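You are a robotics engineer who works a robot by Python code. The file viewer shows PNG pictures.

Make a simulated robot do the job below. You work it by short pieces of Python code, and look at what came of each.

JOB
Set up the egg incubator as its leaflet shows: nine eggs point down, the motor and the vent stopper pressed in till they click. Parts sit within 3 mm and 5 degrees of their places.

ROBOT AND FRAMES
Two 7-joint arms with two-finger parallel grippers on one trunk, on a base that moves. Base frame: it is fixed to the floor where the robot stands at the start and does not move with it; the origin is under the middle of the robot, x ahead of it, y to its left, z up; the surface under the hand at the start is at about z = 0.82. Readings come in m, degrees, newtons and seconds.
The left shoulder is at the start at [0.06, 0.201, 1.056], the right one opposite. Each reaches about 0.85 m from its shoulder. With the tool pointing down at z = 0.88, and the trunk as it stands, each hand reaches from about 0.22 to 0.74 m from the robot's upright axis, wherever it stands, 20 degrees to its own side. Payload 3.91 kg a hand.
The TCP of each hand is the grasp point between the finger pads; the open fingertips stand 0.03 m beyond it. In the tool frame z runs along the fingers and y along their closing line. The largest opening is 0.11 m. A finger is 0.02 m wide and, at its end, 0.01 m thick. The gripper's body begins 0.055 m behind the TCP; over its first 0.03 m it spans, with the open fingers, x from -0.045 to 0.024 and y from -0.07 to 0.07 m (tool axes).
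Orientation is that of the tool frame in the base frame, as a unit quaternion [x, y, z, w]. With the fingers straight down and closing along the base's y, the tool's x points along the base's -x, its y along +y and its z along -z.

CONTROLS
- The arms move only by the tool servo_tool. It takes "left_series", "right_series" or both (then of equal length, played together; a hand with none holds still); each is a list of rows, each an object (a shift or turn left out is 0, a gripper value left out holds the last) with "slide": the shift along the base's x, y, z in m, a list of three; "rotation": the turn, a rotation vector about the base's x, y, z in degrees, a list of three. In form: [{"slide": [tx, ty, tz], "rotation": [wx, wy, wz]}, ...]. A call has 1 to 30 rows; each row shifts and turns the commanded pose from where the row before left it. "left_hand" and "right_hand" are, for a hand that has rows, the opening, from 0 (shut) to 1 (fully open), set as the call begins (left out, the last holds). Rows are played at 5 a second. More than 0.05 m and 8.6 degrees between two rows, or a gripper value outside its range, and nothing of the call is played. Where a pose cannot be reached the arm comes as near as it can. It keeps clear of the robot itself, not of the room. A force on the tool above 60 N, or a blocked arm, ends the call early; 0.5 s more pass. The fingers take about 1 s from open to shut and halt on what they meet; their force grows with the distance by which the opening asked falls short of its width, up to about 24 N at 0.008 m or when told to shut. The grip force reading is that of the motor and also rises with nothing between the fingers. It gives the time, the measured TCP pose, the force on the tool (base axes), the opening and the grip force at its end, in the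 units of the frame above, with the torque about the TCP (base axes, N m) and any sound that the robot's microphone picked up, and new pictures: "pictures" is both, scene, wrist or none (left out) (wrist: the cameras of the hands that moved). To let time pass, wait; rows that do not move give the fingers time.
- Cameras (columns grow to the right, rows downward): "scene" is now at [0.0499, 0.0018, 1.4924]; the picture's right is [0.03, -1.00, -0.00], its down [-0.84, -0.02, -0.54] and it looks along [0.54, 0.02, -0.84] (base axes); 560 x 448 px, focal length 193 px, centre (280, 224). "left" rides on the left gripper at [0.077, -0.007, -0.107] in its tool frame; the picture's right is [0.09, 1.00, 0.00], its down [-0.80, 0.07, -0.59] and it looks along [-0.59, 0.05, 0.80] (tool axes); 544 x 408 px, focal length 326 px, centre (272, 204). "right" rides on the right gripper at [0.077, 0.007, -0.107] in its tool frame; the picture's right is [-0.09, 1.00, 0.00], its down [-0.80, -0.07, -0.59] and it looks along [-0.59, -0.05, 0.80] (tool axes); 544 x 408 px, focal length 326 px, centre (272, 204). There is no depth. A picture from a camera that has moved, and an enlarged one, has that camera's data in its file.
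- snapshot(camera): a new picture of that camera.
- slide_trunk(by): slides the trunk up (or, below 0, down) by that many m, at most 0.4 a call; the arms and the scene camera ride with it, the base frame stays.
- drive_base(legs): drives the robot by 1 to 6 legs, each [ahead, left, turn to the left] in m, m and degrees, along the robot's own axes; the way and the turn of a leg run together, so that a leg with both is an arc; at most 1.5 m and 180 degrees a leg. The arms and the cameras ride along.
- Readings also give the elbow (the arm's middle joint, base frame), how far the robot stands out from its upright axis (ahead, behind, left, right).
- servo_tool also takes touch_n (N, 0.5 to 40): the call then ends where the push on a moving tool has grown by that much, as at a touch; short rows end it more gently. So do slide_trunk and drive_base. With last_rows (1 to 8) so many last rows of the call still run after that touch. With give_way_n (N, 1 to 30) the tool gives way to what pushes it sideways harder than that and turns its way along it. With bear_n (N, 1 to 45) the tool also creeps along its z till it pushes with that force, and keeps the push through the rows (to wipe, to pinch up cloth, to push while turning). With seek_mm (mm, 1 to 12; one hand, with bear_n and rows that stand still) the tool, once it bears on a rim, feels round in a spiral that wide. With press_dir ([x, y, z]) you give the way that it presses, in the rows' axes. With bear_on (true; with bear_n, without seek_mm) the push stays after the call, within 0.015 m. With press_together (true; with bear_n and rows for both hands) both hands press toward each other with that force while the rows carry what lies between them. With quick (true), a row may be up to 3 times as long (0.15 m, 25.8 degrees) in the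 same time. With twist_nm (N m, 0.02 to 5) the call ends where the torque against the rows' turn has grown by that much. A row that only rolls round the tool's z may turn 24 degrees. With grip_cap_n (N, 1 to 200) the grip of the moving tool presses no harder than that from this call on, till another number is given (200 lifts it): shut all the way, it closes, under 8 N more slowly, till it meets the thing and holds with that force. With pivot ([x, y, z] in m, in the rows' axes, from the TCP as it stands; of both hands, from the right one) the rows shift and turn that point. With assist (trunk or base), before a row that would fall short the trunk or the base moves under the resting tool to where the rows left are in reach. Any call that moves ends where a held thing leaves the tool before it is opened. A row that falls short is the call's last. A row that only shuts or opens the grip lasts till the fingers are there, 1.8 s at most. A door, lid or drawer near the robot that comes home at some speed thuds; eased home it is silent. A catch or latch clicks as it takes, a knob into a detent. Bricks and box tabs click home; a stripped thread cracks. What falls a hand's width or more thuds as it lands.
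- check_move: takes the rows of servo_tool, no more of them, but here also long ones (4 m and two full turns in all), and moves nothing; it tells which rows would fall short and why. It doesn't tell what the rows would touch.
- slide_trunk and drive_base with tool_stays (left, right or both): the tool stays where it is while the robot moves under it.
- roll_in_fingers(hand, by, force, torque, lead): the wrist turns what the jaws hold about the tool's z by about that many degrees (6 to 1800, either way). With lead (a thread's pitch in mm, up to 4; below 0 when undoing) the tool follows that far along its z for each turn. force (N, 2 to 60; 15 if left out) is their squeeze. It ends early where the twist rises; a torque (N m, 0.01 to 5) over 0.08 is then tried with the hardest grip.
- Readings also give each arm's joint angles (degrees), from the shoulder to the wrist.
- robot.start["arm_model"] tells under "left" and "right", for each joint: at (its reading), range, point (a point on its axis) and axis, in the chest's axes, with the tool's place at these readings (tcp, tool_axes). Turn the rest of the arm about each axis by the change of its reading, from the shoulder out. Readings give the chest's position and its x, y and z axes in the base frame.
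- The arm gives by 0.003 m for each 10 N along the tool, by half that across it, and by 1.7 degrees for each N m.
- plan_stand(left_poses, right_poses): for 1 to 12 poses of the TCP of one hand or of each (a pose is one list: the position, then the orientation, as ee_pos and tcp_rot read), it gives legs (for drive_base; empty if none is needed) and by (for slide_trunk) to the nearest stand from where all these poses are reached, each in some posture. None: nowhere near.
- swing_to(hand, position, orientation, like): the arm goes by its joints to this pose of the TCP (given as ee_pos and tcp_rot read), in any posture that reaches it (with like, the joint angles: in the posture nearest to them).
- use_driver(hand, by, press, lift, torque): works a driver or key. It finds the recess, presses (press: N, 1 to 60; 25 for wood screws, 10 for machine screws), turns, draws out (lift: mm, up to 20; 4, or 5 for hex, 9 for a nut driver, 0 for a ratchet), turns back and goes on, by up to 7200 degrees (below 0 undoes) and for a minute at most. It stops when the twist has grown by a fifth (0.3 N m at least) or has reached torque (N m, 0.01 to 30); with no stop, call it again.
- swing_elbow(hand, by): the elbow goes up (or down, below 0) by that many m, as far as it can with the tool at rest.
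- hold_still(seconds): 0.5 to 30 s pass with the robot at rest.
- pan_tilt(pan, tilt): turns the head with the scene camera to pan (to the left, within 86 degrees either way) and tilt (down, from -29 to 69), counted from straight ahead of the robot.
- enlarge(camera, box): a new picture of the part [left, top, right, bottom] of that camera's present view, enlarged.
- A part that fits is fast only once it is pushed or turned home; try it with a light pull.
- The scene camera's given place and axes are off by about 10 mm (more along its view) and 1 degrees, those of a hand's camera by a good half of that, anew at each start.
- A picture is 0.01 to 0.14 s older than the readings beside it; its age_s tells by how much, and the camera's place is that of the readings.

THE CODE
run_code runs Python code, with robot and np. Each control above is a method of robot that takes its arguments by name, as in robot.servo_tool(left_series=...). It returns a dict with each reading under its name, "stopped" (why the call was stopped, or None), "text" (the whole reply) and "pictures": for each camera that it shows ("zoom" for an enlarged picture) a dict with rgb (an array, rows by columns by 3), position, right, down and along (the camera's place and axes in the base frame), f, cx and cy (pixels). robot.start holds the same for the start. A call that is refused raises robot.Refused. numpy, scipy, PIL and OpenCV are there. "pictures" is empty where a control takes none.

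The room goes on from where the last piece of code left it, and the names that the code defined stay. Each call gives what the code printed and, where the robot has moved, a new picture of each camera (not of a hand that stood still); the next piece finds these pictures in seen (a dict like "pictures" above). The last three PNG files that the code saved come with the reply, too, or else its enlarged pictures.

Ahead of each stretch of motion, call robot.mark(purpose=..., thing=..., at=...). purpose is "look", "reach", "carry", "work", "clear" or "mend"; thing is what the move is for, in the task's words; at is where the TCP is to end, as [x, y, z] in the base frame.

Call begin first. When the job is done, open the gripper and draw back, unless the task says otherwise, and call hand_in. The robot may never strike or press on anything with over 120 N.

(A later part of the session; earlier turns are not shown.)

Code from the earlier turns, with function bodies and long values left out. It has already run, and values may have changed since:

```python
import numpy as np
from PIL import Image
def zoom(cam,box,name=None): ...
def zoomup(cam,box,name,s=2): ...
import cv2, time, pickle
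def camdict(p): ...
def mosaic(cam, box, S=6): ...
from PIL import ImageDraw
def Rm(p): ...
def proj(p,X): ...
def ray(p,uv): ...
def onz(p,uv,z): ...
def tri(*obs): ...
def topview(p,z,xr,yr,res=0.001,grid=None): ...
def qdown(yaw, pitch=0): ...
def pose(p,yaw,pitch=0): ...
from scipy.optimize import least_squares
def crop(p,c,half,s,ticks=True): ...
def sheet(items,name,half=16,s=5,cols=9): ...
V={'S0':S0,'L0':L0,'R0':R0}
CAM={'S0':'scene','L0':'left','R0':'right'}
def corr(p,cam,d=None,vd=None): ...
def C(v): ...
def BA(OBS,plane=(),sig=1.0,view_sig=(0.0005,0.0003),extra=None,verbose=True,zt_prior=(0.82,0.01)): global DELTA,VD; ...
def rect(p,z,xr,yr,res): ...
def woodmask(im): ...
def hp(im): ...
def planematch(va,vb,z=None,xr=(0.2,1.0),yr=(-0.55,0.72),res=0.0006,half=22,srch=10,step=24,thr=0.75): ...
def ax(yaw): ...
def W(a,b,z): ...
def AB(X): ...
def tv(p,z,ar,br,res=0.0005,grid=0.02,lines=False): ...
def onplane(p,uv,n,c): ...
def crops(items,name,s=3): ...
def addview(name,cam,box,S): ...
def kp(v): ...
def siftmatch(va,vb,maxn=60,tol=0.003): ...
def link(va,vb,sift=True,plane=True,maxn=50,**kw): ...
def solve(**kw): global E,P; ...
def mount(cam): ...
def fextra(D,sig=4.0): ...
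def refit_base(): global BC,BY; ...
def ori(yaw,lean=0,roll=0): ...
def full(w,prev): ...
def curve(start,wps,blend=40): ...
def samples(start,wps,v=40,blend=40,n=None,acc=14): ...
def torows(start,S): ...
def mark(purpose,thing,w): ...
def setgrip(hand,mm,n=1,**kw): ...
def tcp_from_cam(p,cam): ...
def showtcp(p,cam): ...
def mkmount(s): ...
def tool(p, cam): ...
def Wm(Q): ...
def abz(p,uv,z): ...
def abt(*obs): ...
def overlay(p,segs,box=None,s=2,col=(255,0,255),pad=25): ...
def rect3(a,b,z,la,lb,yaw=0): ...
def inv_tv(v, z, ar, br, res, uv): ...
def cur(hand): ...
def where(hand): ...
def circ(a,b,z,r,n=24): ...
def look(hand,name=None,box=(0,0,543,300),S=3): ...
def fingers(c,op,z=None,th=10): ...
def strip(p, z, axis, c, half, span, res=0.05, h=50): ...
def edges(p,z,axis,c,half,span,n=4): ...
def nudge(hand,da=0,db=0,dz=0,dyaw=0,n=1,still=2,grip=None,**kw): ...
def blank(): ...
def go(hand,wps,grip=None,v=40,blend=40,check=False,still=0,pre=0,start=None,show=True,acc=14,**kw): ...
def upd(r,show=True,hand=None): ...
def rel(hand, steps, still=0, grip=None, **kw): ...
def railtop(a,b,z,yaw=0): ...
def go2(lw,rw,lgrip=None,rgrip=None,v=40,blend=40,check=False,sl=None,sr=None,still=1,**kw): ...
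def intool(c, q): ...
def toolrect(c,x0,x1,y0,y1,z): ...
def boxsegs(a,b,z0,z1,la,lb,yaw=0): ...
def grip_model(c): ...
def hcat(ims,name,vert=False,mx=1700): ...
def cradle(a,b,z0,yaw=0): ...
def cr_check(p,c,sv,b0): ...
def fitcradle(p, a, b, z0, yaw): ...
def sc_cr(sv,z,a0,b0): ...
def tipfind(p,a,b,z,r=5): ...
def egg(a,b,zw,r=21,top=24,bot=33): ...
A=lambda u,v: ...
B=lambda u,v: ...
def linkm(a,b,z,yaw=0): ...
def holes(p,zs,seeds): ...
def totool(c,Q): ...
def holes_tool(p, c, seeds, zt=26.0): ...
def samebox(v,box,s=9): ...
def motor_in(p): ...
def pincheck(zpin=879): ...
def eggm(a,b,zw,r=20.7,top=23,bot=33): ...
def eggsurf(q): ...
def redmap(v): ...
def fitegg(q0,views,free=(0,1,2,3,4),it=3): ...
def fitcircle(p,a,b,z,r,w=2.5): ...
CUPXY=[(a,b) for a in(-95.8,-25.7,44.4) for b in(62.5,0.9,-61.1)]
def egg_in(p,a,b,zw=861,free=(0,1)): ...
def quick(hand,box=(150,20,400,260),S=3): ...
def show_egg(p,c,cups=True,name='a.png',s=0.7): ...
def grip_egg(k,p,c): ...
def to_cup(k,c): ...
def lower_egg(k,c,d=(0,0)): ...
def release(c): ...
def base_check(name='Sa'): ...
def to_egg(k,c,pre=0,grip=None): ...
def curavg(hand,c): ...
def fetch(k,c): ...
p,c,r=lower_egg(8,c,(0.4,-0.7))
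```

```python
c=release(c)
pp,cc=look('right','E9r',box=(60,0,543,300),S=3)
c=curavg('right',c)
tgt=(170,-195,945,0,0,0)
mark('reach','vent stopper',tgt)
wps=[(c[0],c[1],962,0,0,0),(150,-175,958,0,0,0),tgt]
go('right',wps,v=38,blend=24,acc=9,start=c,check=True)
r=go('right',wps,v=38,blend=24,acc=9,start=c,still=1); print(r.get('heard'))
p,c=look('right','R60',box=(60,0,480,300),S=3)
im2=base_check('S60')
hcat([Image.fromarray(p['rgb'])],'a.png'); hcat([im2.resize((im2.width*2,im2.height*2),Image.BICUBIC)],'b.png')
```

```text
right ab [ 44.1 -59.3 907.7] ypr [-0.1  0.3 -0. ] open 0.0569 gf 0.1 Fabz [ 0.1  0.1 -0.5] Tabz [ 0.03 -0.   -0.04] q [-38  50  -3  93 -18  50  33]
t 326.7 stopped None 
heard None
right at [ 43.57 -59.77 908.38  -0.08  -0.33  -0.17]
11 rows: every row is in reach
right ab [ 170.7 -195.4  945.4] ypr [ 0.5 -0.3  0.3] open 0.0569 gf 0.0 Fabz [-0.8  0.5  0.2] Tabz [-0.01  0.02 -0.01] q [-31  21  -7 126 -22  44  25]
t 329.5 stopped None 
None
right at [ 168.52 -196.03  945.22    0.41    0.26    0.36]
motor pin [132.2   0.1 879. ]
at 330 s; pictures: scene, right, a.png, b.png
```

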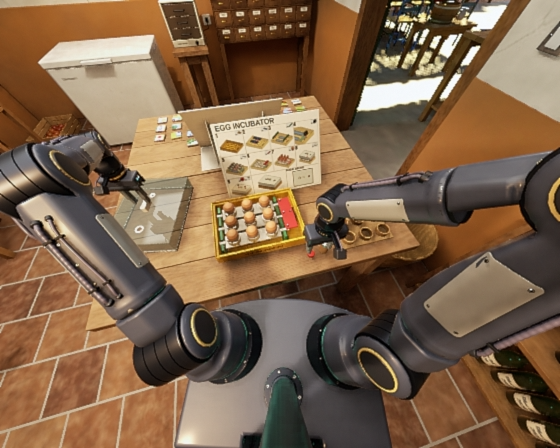

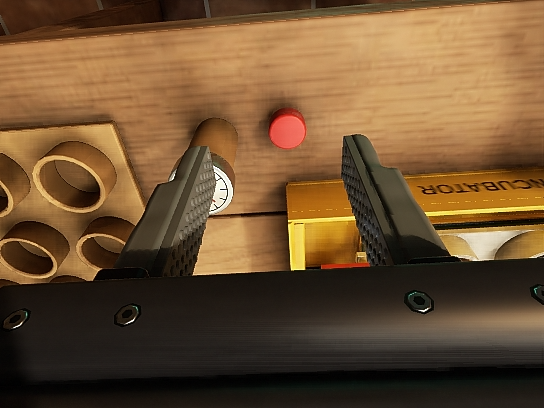

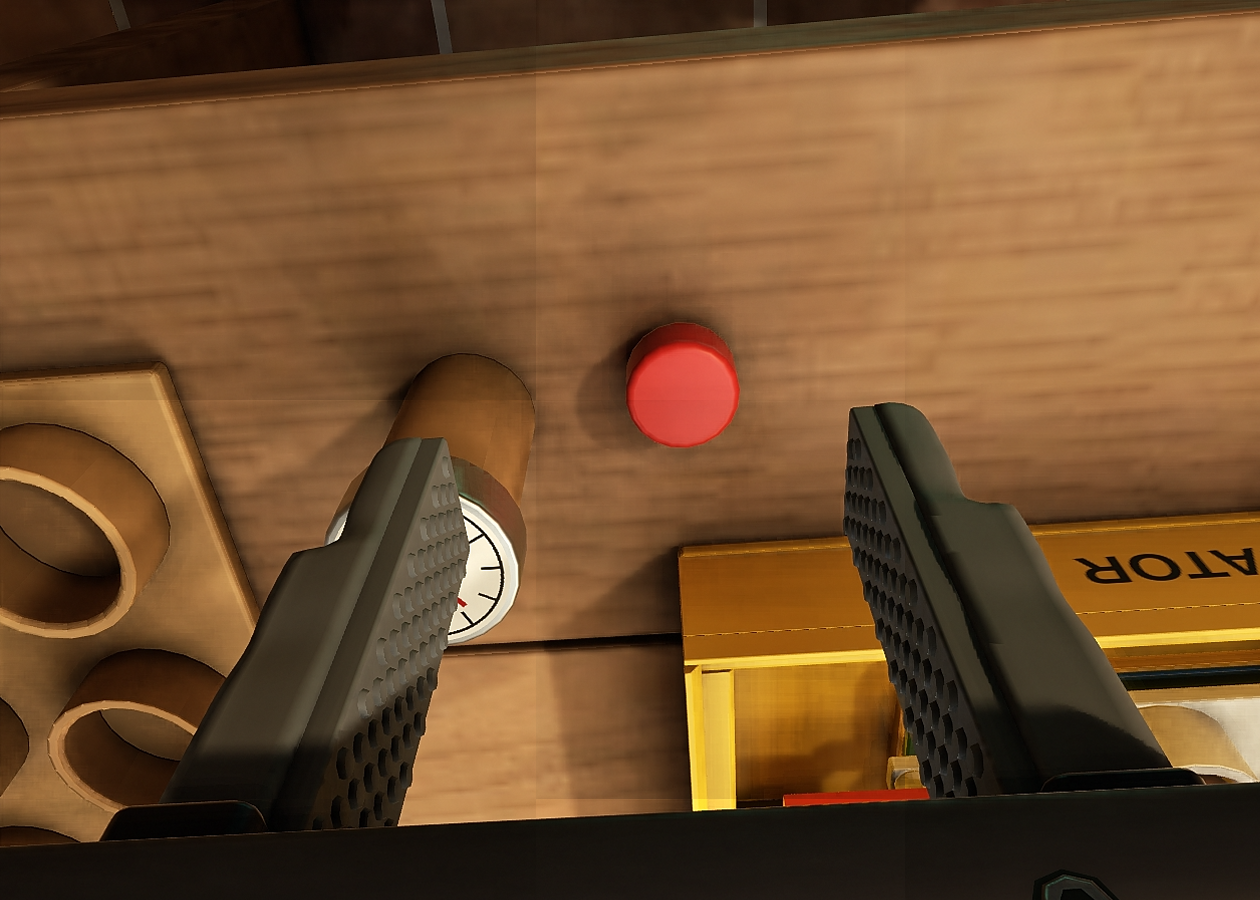

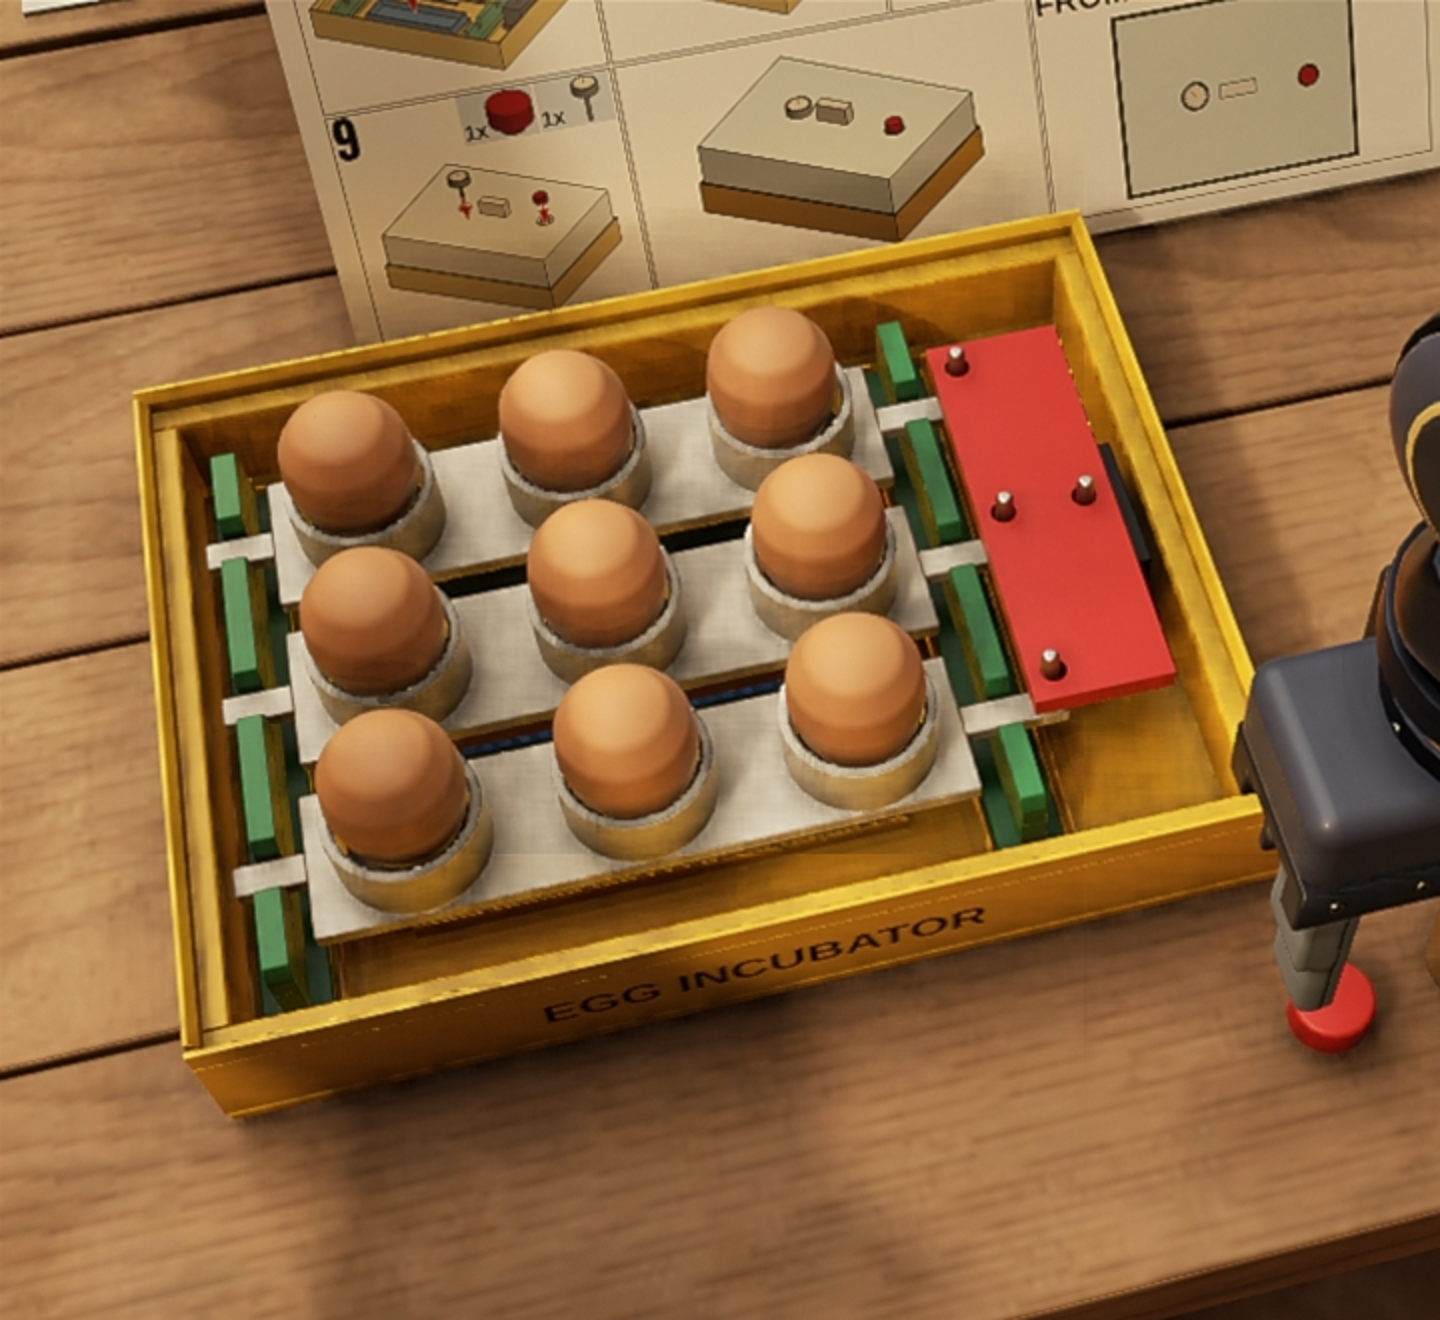

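```python
ps=C('S60')
for k,(a_,b_) in enumerate(CUPXY):
    q,e,n=fitegg((a_,b_,886.7,21.2,23.3,33),['S60'],free=(0,1),it=4)
    print(k,(a_,b_),(q[:2]-[a_,b_]).round(1),round(e,2),n)
def enh(v,a_,b_,z=888,half=32,size=420):
    p=C(v); uv=proj(p,Wm((a_,b_,z)))[0]; s=half*p['f']/np.linalg.norm(Wm((a_,b_,z))[0]-p['position'])/1e3
    box=[int(uv[0]-s),int(uv[1]-s),int(uv[0]+s),int(uv[1]+s)]
    im=np.array(Image.fromarray(p['rgb']).crop(box).resize((size,size),Image.BICUBIC)).astype(np.float32)
    g=np.log(im[...,0]+im[...,1]+10); h=cv2.GaussianBlur(g,(0,0),3)-cv2.GaussianBlur(g,(0,0),9)
    return Image.fromarray(np.clip(128+h*5000,0,255).astype(np.uint8)).convert('RGB')
ims=[enh('E6d',-97,-60),enh('E7r',44.4,62.5),enh('E8r',44.4,0.9),enh('E9r',43.2,-61)]
hcat(ims,'a.png')
```

```text
0 (-95.8, 62.5) [-0.2  0.4] 0.11 9
1 (-95.8, 0.9) [ 0.5 -1.6] 0.15 24
2 (-97.0, -61.1) [0.5 0.9] 0.32 25
3 (-25.7, 62.5) [0.1 1. ] 0.1 5
4 (-25.7, 0.9) [ 0.1 -1. ] 0.2 17
5 (-26.9, -61.1) [-0.2 -0.6] 0.19 22
6 (44.4, 62.5) [-1.6 -0.5] 0.21 10
7 (44.4, 0.9) [ 0.6 -1. ] 0.11 19
8 (43.2, -61.1) [-0.2  0.4] 0.29 33
at 330 s; pictures: a.png
```

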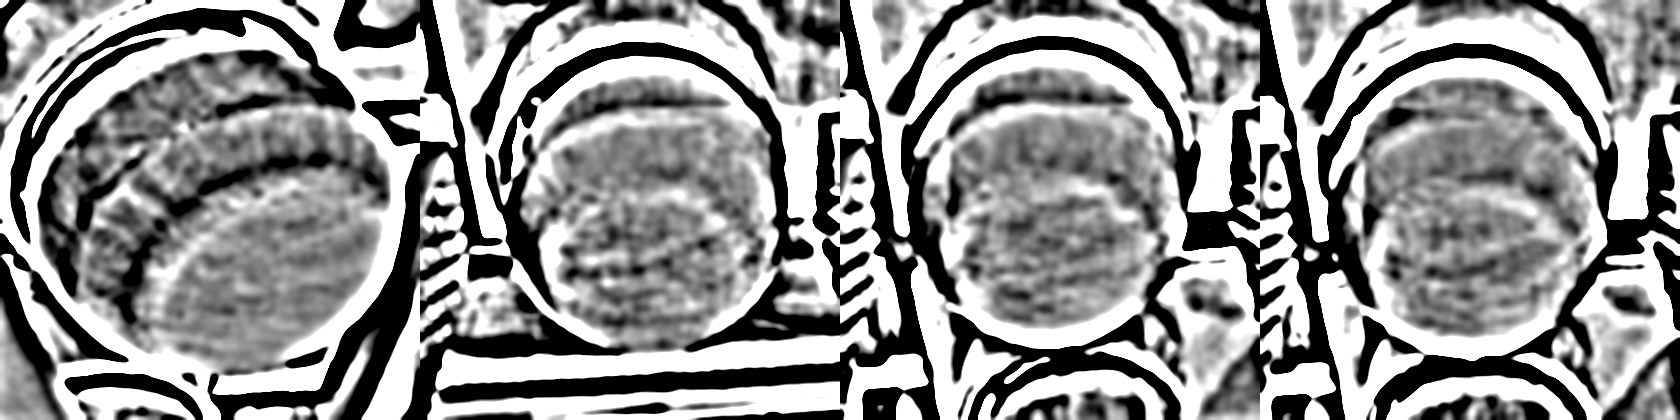

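```python
addview('S61','scene',[215,190,285,250],6)
EQ={}
for k,(a_,b_) in enumerate(CUPXY):
    EQ[k]=fitegg((a_,b_,886.7,21.2,23.3,33),['S60'],free=(0,1),it=4)[0]
def unwrap(v,q,az=np.arange(-80,81,1.0),lat=np.arange(85,-25,-0.5)):
    p=C(v); cam=AB(p['position'])*1e3; a0=np.arctan2(cam[1]-q[1],cam[0]-q[0])
    A,L=np.meshgrid(np.radians(az)+a0,np.radians(lat))
    X=np.c_[(q[0]+21.2*np.cos(L)*np.cos(A)).ravel(),(q[1]+21.2*np.cos(L)*np.sin(A)).ravel(),(q[2]+np.where(L>0,23.3,33)*np.sin(L)).ravel()]
    uv=proj(p,Wm(X)).astype(np.float32)-0.5
    im=cv2.remap(p['rgb'].astype(np.float32),uv[:,0].reshape(A.shape),uv[:,1].reshape(A.shape),cv2.INTER_CUBIC)
    return im
ims=[]
for k in range(9):
    im=unwrap('S60',EQ[k]); g=np.log(im.sum(2)+10); g=cv2.GaussianBlur(g,(0,0),sigmaX=5,sigmaY=3); d=-np.gradient(g,axis=0)
    I=Image.fromarray(np.clip(40+d*22000,0,255).astype(np.uint8)).convert('RGB').resize((161*1,220*1)); I=I.resize((180,440)); dr=ImageDraw.Draw(I)
    for l in range(80,-25,-10): y=(85-l)*4; dr.line([0,y,6,y],fill=(255,255,0)); dr.text((8,y-5),str(l),fill=(255,255,0))
    ims.append(I)
hcat(ims,'a.png')
```

```text
at 330 s; pictures: a.png
```

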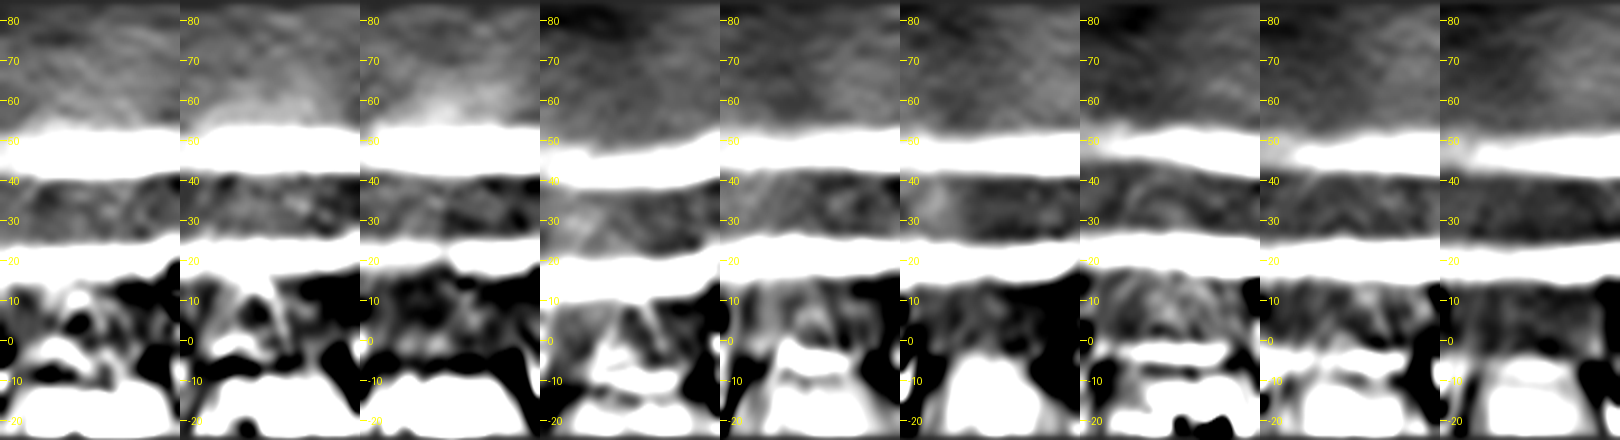

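```python
def egg_obs(v,q):
    p=C(v); im=cv2.GaussianBlur(p['rgb'].astype(np.float32),(0,0),0.8)
    Sx=eggsurf(q); uv=proj(p,Wm(Sx)); pxmm=p['f']/np.linalg.norm(Wm(q[:3])[0]-p['position'])/1e3
    D=[];val=[]
    for th in np.linspace(0,2*np.pi,72,endpoint=False):
        d=np.array([np.cos(th),np.sin(th)]); i=np.argmax(uv@d)
        if Sx[i,2]<880: continue
        t=np.arange(-2.0,2.01,0.05)*pxmm; pts=(uv[i]+t[:,None]*d).astype(np.float32)-0.5
        g=cv2.remap(im,pts[None,:,0],pts[None,:,1],cv2.INTER_CUBIC)[0]; dg=np.linalg.norm(np.gradient(g,axis=0),axis=1); dg=cv2.GaussianBlur(dg[None],(0,0),3)[0]; m=dg.argmax()
        if 4<m<len(t)-5 and dg[m]>0.6: D.append(d); val.append(uv[i]@d+t[m])
    return np.array(D),np.array(val),pxmm
def ring_obs(v,q,L0):
    az=np.arange(-70,71,1.0); lat=np.arange(L0+10,L0-10,-0.25)
    im=unwrap(v,q,az,lat); g=np.log(im.sum(2)+10); g=cv2.GaussianBlur(g,(0,0),sigmaX=4,sigmaY=6); d=-np.gradient(g,axis=0)
    d[:8]=0; d[-8:]=0
    L=lat[d.argmax(0)]; return az[::5],L[::5]
res_={}
for k in range(9):
    q=np.array([CUPXY[k][0],CUPXY[k][1],886.7,21.2,23.3,33])
    for it in range(3):
        D,val,s=egg_obs('S60',q); p=C('S60')
        f=lambda x:((proj(p,Wm(eggsurf(np.r_[x[:2],886.7,21.2,23.3,33])))@D.T).max(0)-val)/s-x[2]
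        o=least_squares(f,np.r_[q[:2],0],loss='soft_l1',f_scale=0.2); q[:2]=o.x[:2]
    out=[]
    for L0 in (47,21):
        az,L=ring_obs('S60',q,L0); o2=least_squares(lambda x:x[0]+x[1]*np.sin(np.radians(az))-L,[L0,0],loss='soft_l1'); out+=[o2.x.round(1),np.median(np.abs(o2.fun)).round(1)]
    EQ[k]=q; print(k,(q[:2]-CUPXY[k]).round(1),'dr',o.x[2].round(2),len(val),np.median(np.abs(o.fun)).round(2),out)
```

```text
0 [-0.1 -1.1] dr -0.46 41 0.17 [array([47.4, -0.1]), np.float64(0.3), array([23.3,  0.1]), np.float64(0.6)]
1 [ 0.8 -2.4] dr -0.42 42 0.15 [array([48.1,  0.4]), np.float64(0.6), array([23.1,  0.5]), np.float64(0.4)]
2 [ 0.8 -0. ] dr -0.53 39 0.13 [array([48.9, -1.3]), np.float64(0.5), array([24.1, -0. ]), np.float64(0.5)]
3 [ 0.2 -2.3] dr -0.56 42 0.19 [array([47.7,  0.1]), np.float64(0.5), array([22.4,  0.9]), np.float64(0.5)]
4 [ 0.2 -1.8] dr -0.35 43 0.15 [array([48. ,  0.3]), np.float64(0.4), array([22.8,  0.2]), np.float64(0.8)]
5 [ 0.1 -1.5] dr -0.43 42 0.19 [array([47.1, -0.2]), np.float64(0.3), array([21.6,  1.3]), np.float64(0.2)]
6 [-1.5 -0.8] dr -0.38 41 0.19 [array([48. , -1.7]), np.float64(0.6), array([21.9, -0.1]), np.float64(0.2)]
7 [ 0.5 -1.7] dr -0.27 39 0.16 [array([47. , -0.5]), np.float64(0.2), array([21.1,  0.2]), np.float64(0.5)]
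8 [-0.2 -0.5] dr -0.23 43 0.24 [array([47.3, -0.8]), np.float64(0.4), array([21.2,  0.9]), np.float64(0.4)]
at 330 s; pictures: none, as the robot has not moved
```

```python
pl,cl=look('left','L61',box=(0,0,543,300),S=2)
hcat([Image.fromarray(pl['rgb'])],'a.png')
addview('S62','scene',[90,160,220,270],6)
hcat([Image.fromarray(V['S62']['rgb'])],'b.png')
```

```text
left at [-399.31  141.23  953.76  -10.94    0.13   -0.15]
at 330 s; pictures: a.png, b.png
```

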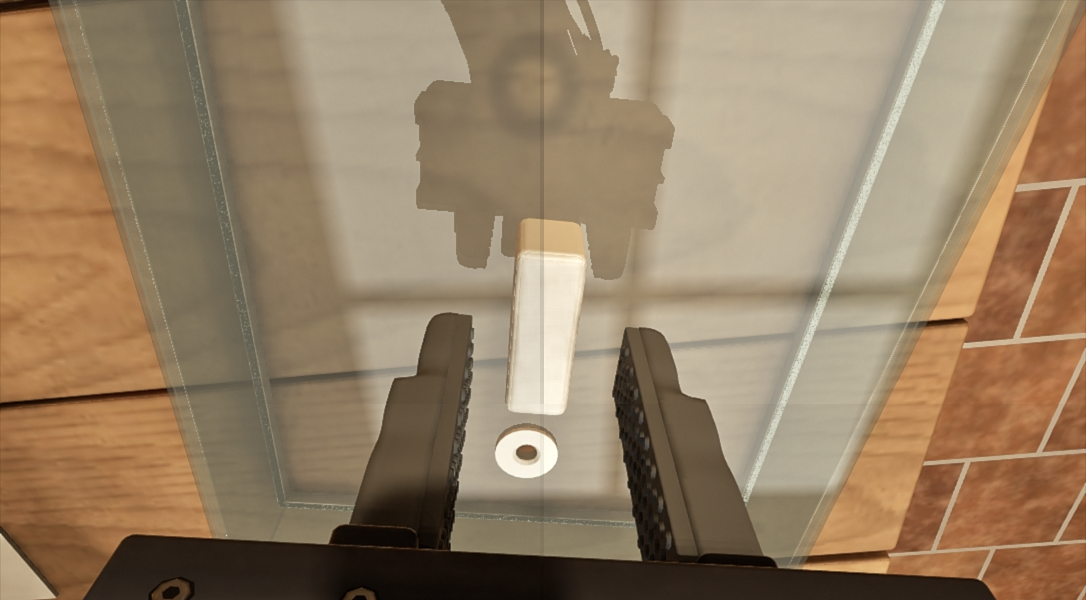

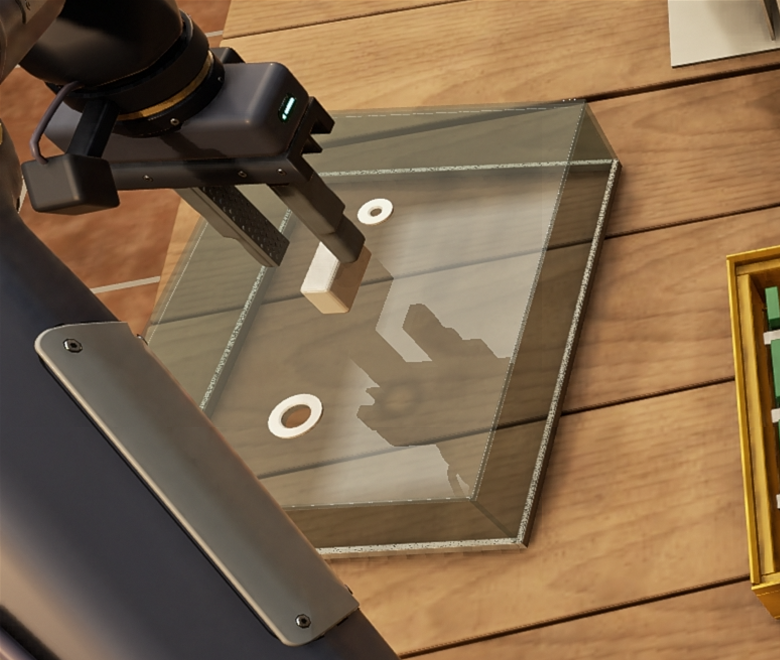

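```python
def lidsegs(a,b,z0,yaw):  # yaw: lid long axis angle from +a ; vent toward +long
    t=np.radians(yaw); u=np.array([np.cos(t),np.sin(t)]); ctr=np.array([a,b])
    return boxsegs(a,b,z0,z0+70,322.4,237,yaw)+boxsegs(a,b,z0+70,z0+94.5,52,18,yaw)+[circ(*(ctr+99.5*u),z0+72,7.5),circ(*(ctr-62*u),z0+72,3.5)]
segs=lidsegs(-399.3,142.8,817.5,-100.9)
hcat([overlay(pl,segs,box=(0,0,1086,600),s=1.4)],'a.png')
ps=C('S62'); hcat([overlay(ps,segs,box=(0,0,780,660),s=1.6)],'b.png')
```

```text
at 330 s; pictures: a.png, b.png
```

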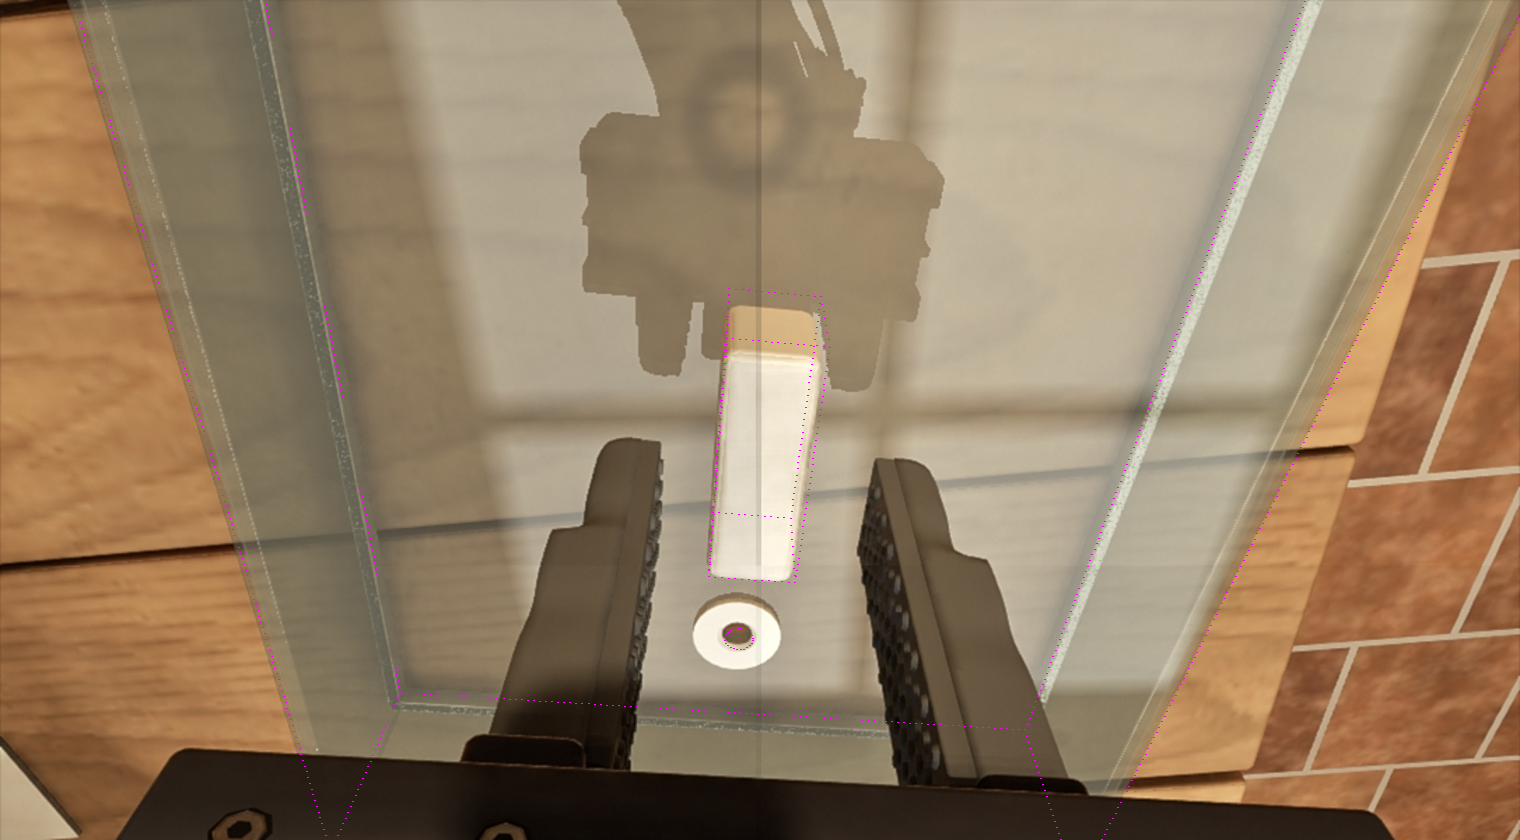

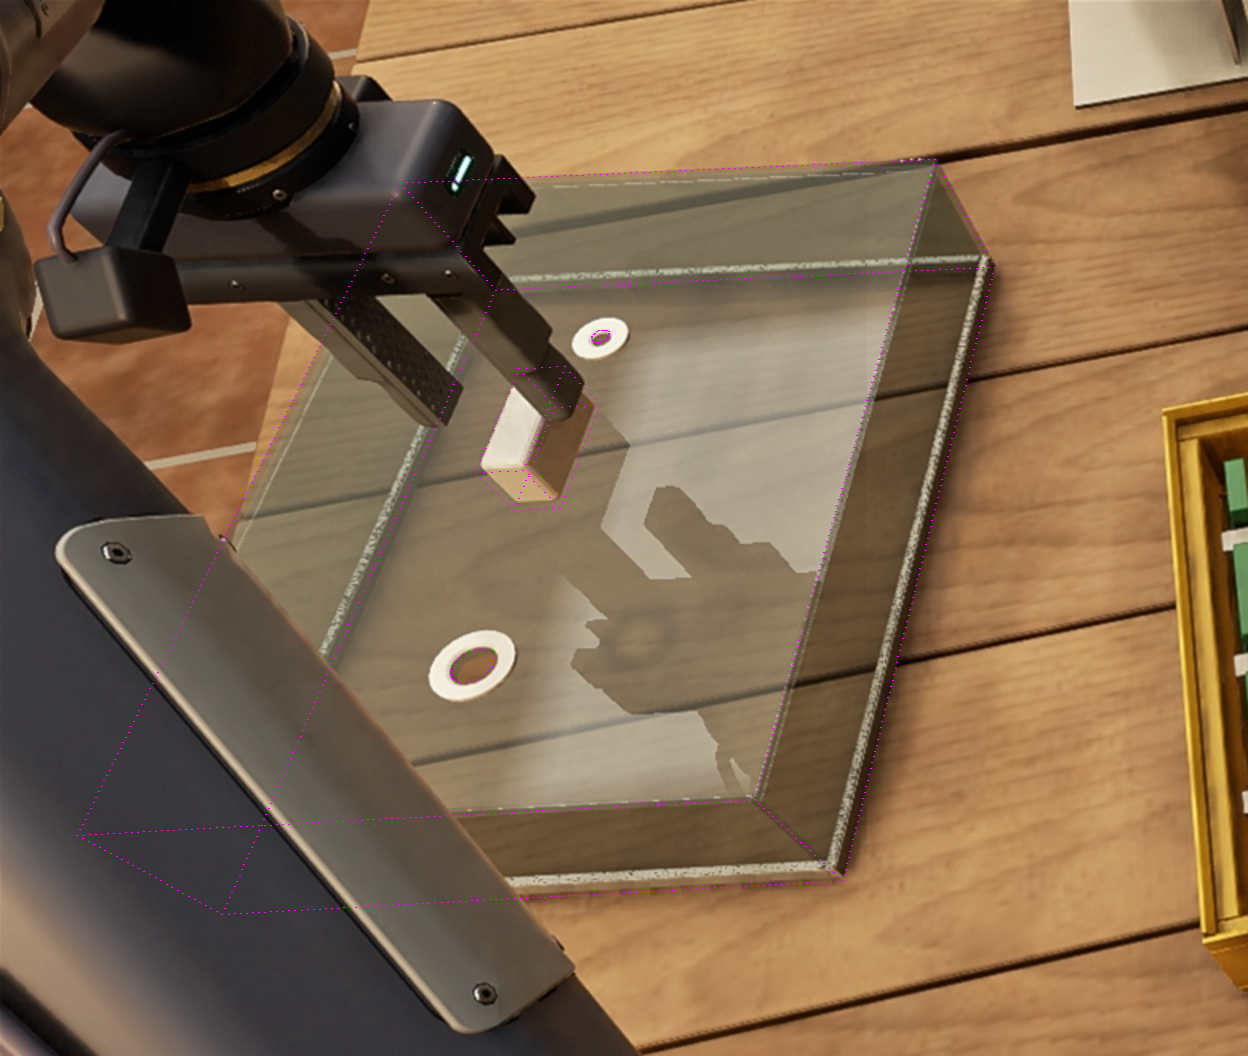

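```python
cl=curavg('left',cl)
tgt=(-399.1,143.3,922.8,-10.9,0,0)
mark('reach','lid',tgt)
r=go('left',[tgt],v=12,acc=5,start=cl,still=1)
pl,cl=look('left','L63',box=(0,0,543,300),S=2)
hcat([overlay(pl,segs,box=(0,0,1086,600),s=1.4)],'a.png')
```

```text
left ab [-397.6  144.7  923.6] ypr [-11.1  -0.2  -0.2] open 0.0361 gf 0.1 Fabz [ 0.5  0.8 -0.6] Tabz [-0.01 -0.02  0.02] q [ 26  41 -15  63  -7  65 -29]
t 330.9 stopped None 
left at [-398.94  143.13  922.81  -10.83    0.17   -0.14]
at 331 s; pictures: scene, left, a.png
```

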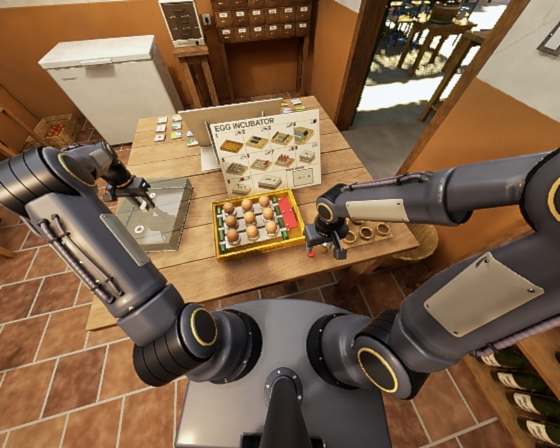

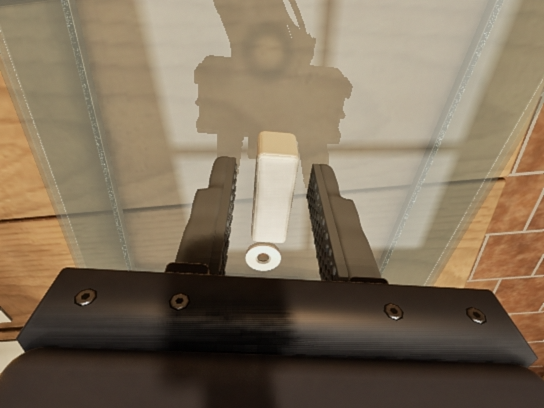

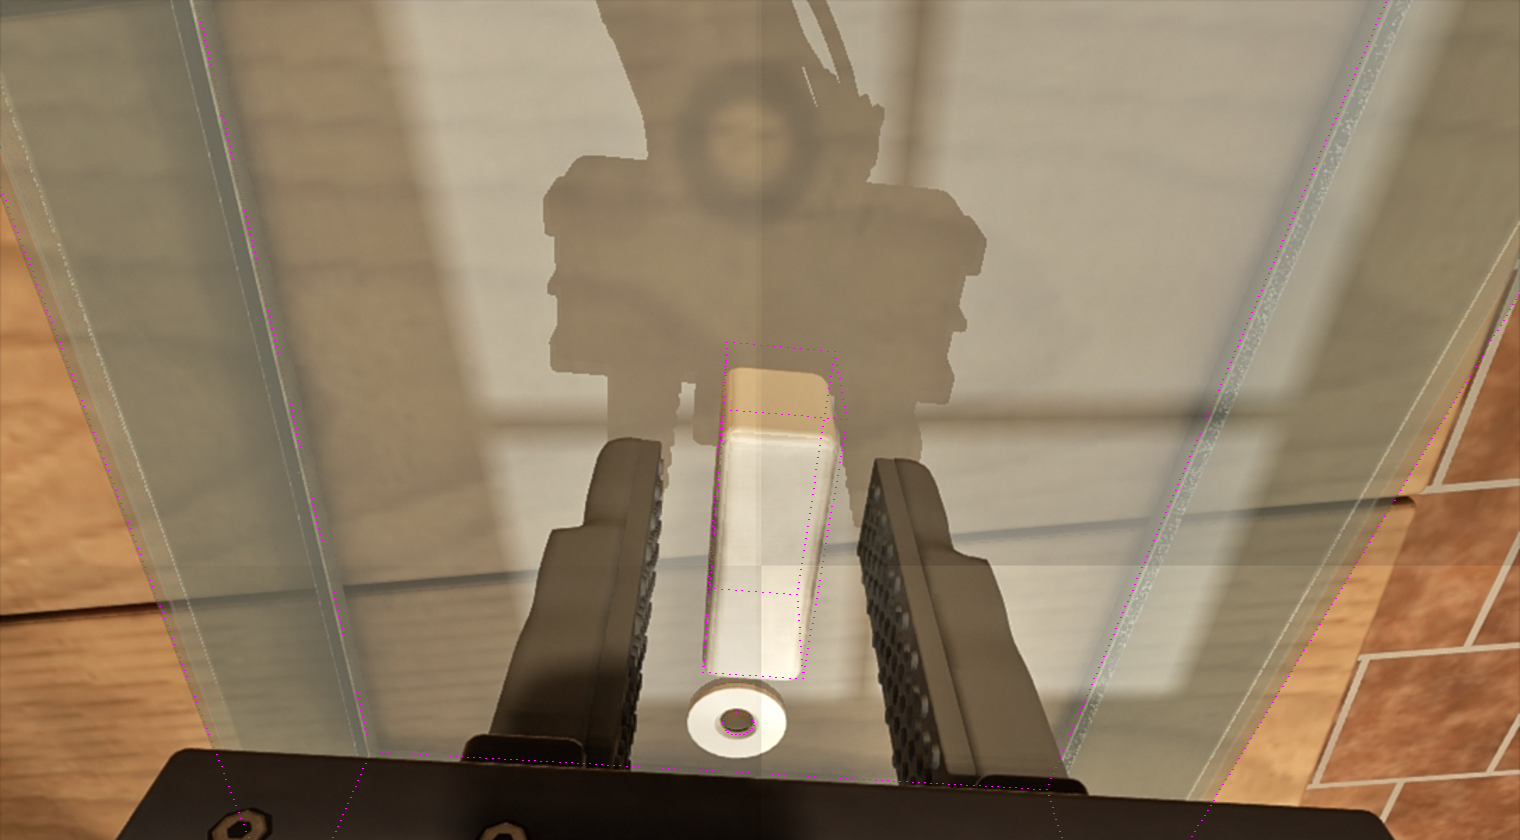

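```python
r=setgrip('left',0,1,grip_cap_n=200)
pl,cl=look('left','L64',box=(0,0,543,300),S=2); LIDPICK=curavg('left',cl)
mark('carry','lid',(0,0.6,963.8))
r=rel('left',[(0,0,3),(0,0,6),(0,0,7),(0,0,4)],still=2); print(r.get('heard'))
pl2,cl2=look('left','L65',box=(0,0,543,300),S=2)
addview('S65','scene',[90,160,220,270],6); ps=C('S65')
dz=cl2[2]-cl[2]
segs2=lidsegs(-399.3,142.8,817.5+dz,-100.9)
hcat([Image.fromarray(pl['rgb']),Image.fromarray(pl2['rgb'])],'a.png',vert=True)
hcat([overlay(ps,segs2,box=(0,0,780,660),s=1.6)],'b.png')
```

```text
left ab [-397.4  144.7  923.3] ypr [-11.1  -0.   -0.1] open 0.0175 gf 24.0 Fabz [ 0.1 -0.1 -0.3] Tabz [ 0.01 -0.01  0.02] q [ 26  41 -15  63  -7  65 -29]
t 331.9 stopped None 
left at [-398.72  143.06  922.52  -10.84    0.1    -0.16]
left ab [-399.4  143.5  943.1] ypr [-11.1  -0.   -0.1] open 0.0175 gf 23.8 Fabz [-0.1 -0.2 -4.8] Tabz [-0.01  0.01  0.  ] q [ 25  40 -15  62  -7  67 -29]
t 333.2 stopped None 
None
left at [-399.09  142.1   942.01  -10.93    0.11   -0.26]
at 333 s; pictures: scene, left, a.png, b.png
```

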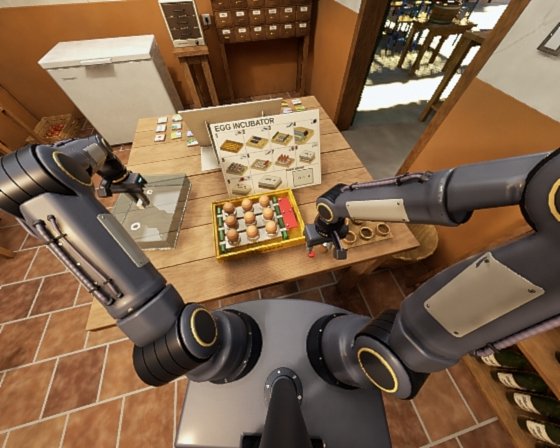

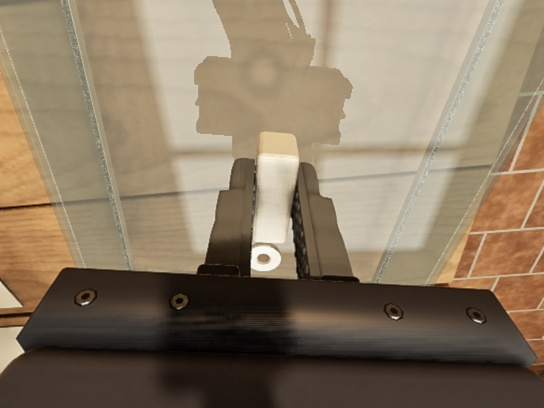

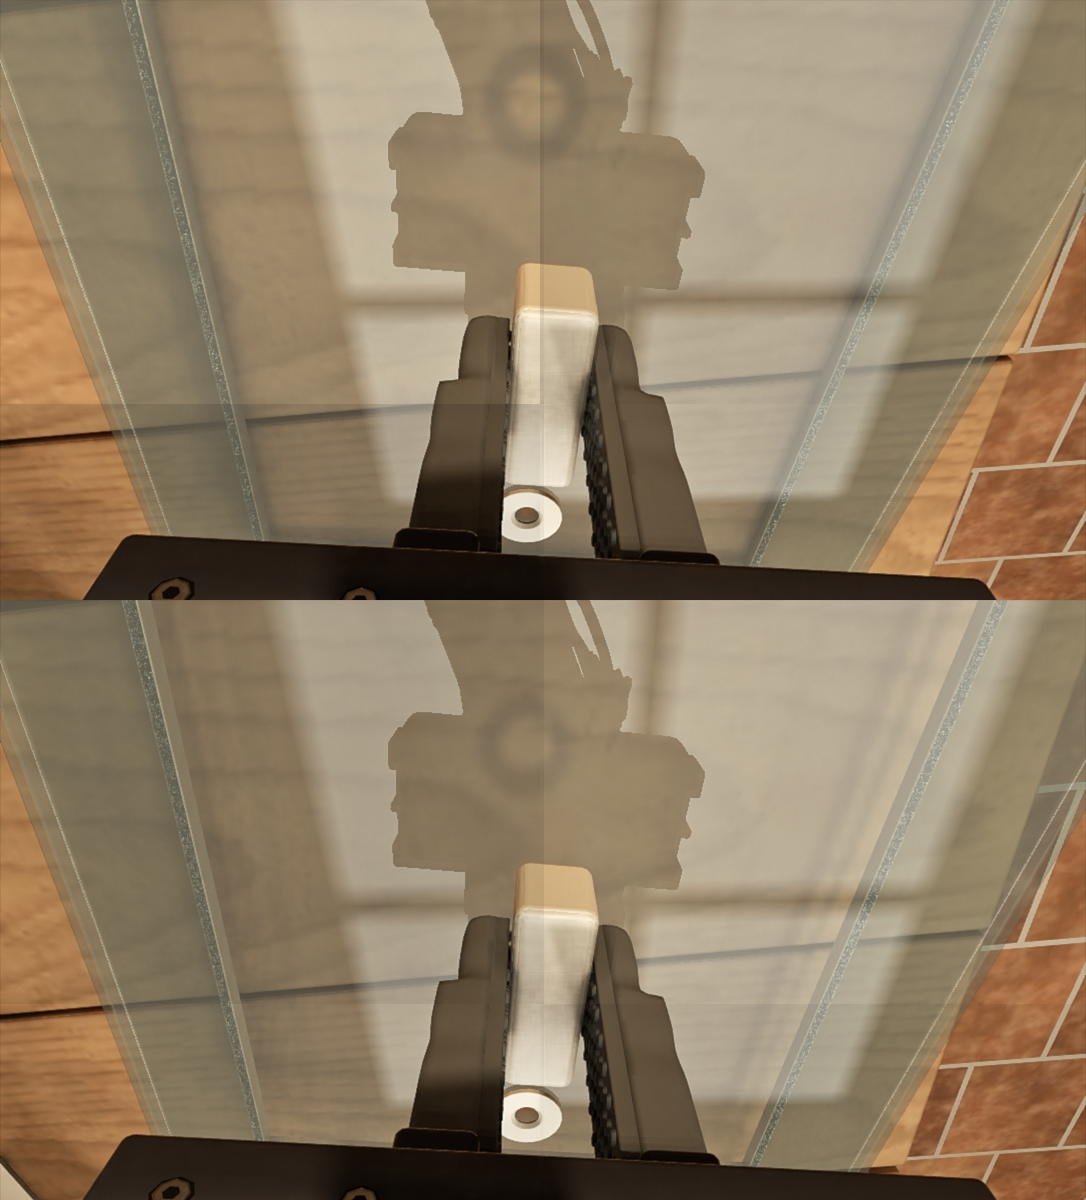

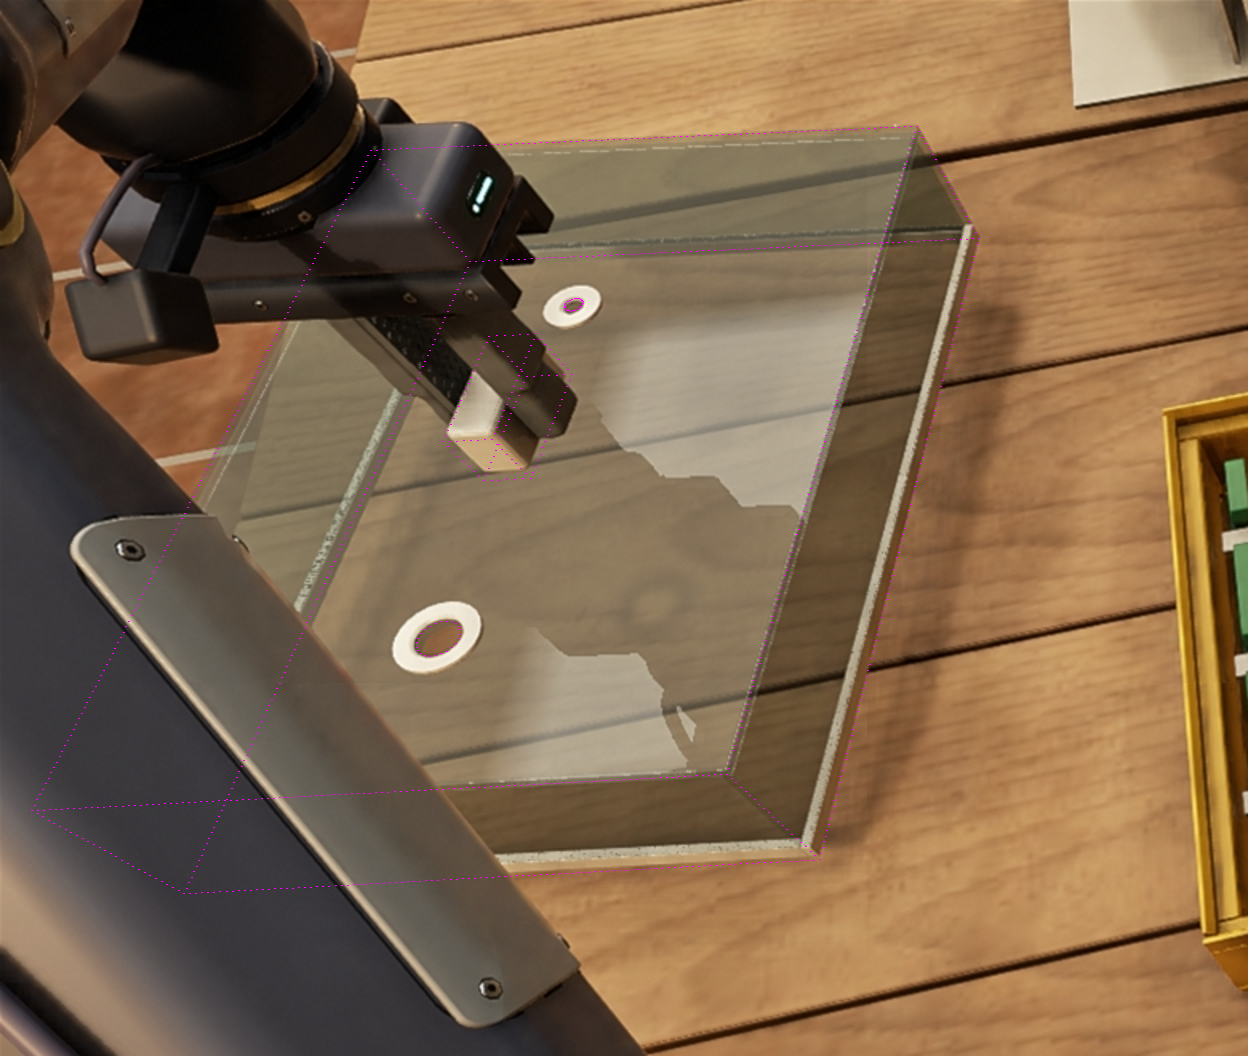

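```python
cl=curavg('left',cl2)
lw=[(-392,125,1005,-6,0,0),(-325,35,1036,45,0,0),(-180,1,1036,90,0,0),(0,0.6,1036,90,0,0),(0,0.6,986,90,0,0)]
S_=samples(cl,lw,28,40,acc=6); print(len(S_))
for q in S_:
    R_=rect3(q[0],q[1],q[2]-105.4,237,322.4,q[3])[:4]
    P=np.vstack([np.linspace(R_[i],R_[(i+1)%4],30) for i in range(4)])
    m=P[:,0]>-170
    print(q[:4].round(0),'zb',round(q[2]-105.4),'amax',P[:,0].max().round(0),'bmax(a>-170)',P[m,1].max().round(0) if m.any() else None,'bmin',P[:,1].min().round(0))
go('left',lw,v=28,blend=40,acc=6,start=cl,check=True)
```

```text
33
[-399.  142.  946.  -11.] zb 841 amax -253.0 bmax(a>-170) None bmin -39.0
[-398.  139.  956.  -10.] zb 851 amax -253.0 bmax(a>-170) None bmin -40.0
[-396.  135.  971.   -9.] zb 866 amax -254.0 bmax(a>-170) None bmin -43.0
[-392.  127.  990.   -6.] zb 885 amax -258.0 bmax(a>-170) None bmin -45.0
[-385.  117. 1003.   -1.] zb 897 amax -264.0 bmax(a>-170) None bmin -46.0
[-379.  107. 1009.    4.] zb 904 amax -249.0 bmax(a>-170) None bmin -62.0
[-372.   98. 1014.    9.] zb 909 amax -230.0 bmax(a>-170) None bmin -79.0
[-366.   90. 1017.   14.] zb 912 amax -212.0 bmax(a>-170) None bmin -95.0
[-359.   81. 1020.   19.] zb 915 amax -195.0 bmax(a>-170) None bmin -110.0
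[-353.   72. 1023.   24.] zb 918 amax -179.0 bmax(a>-170) None bmin -123.0
[-346.   64. 1026.   29.] zb 921 amax -165.0 bmax(a>-170) -11.0 bmin -135.0
[-339.   55. 1029.   34.] zb 924 amax -151.0 bmax(a>-170) 15.0 bmin -145.0
[-331.   47. 1031.   39.] zb 926 amax -137.0 bmax(a>-170) 31.0 bmin -152.0
[-321.   40. 1033.   44.] zb 928 amax -124.0 bmax(a>-170) 54.0 bmin -158.0
[-310.   34. 1035.   49.] zb 929 amax -110.0 bmax(a>-170) 68.0 bmin -161.0
[-297.   29. 1036.   54.] zb 930 amax -97.0 bmax(a>-170) 81.0 bmin -162.0
[-281.   25. 1036.   59.] zb 931 amax -82.0 bmax(a>-170) 94.0 bmin -160.0
[-265.   21. 1036.   63.] zb 931 amax -68.0 bmax(a>-170) 105.0 bmin -157.0
[-250.   17. 1036.   68.] zb 931 amax -56.0 bmax(a>-170) 113.0 bmin -152.0
[-234.   14. 1036.   73.] zb 931 amax -45.0 bmax(a>-170) 116.0 bmin -146.0
[-218.   10. 1036.   78.] zb 931 amax -36.0 bmax(a>-170) 120.0 bmin -139.0
[-199.    6. 1036.   83.] zb 931 amax -25.0 bmax(a>-170) 122.0 bmin -130.0
[-174.    3. 1036.   88.] zb 931 amax -8.0 bmax(a>-170) 121.0 bmin -122.0
[-146.    1. 1036.   90.] zb 931 amax 15.0 bmax(a>-170) 120.0 bmin -118.0
[-119.    1. 1036.   90.] zb 931 amax 42.0 bmax(a>-170) 119.0 bmin -118.0
[ -92.    1. 1036.   90.] zb 931 amax 69.0 bmax(a>-170) 119.0 bmin -118.0
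[ -65.    1. 1036.   90.] zb 931 amax 96.0 bmax(a>-170) 119.0 bmin -118.0
[ -38.    1. 1036.   90.] zb 931 amax 124.0 bmax(a>-170) 119.0 bmin -118.0
[ -12.    1. 1031.   90.] zb 925 amax 150.0 bmax(a>-170) 119.0 bmin -118.0
[  -0.    1. 1014.   90.] zb 909 amax 161.0 bmax(a>-170) 119.0 bmin -118.0
[  0.   1. 999.  90.] zb 893 amax 161.0 bmax(a>-170) 119.0 bmin -118.0
[  0.   1. 989.  90.] zb 884 amax 161.0 bmax(a>-170) 119.0 bmin -118.0
[  0.   1. 986.  90.] zb 881 amax 161.0 bmax(a>-170) 119.0 bmin -118.0
33 rows: every row is in reach
at 333 s; pictures: scene
```

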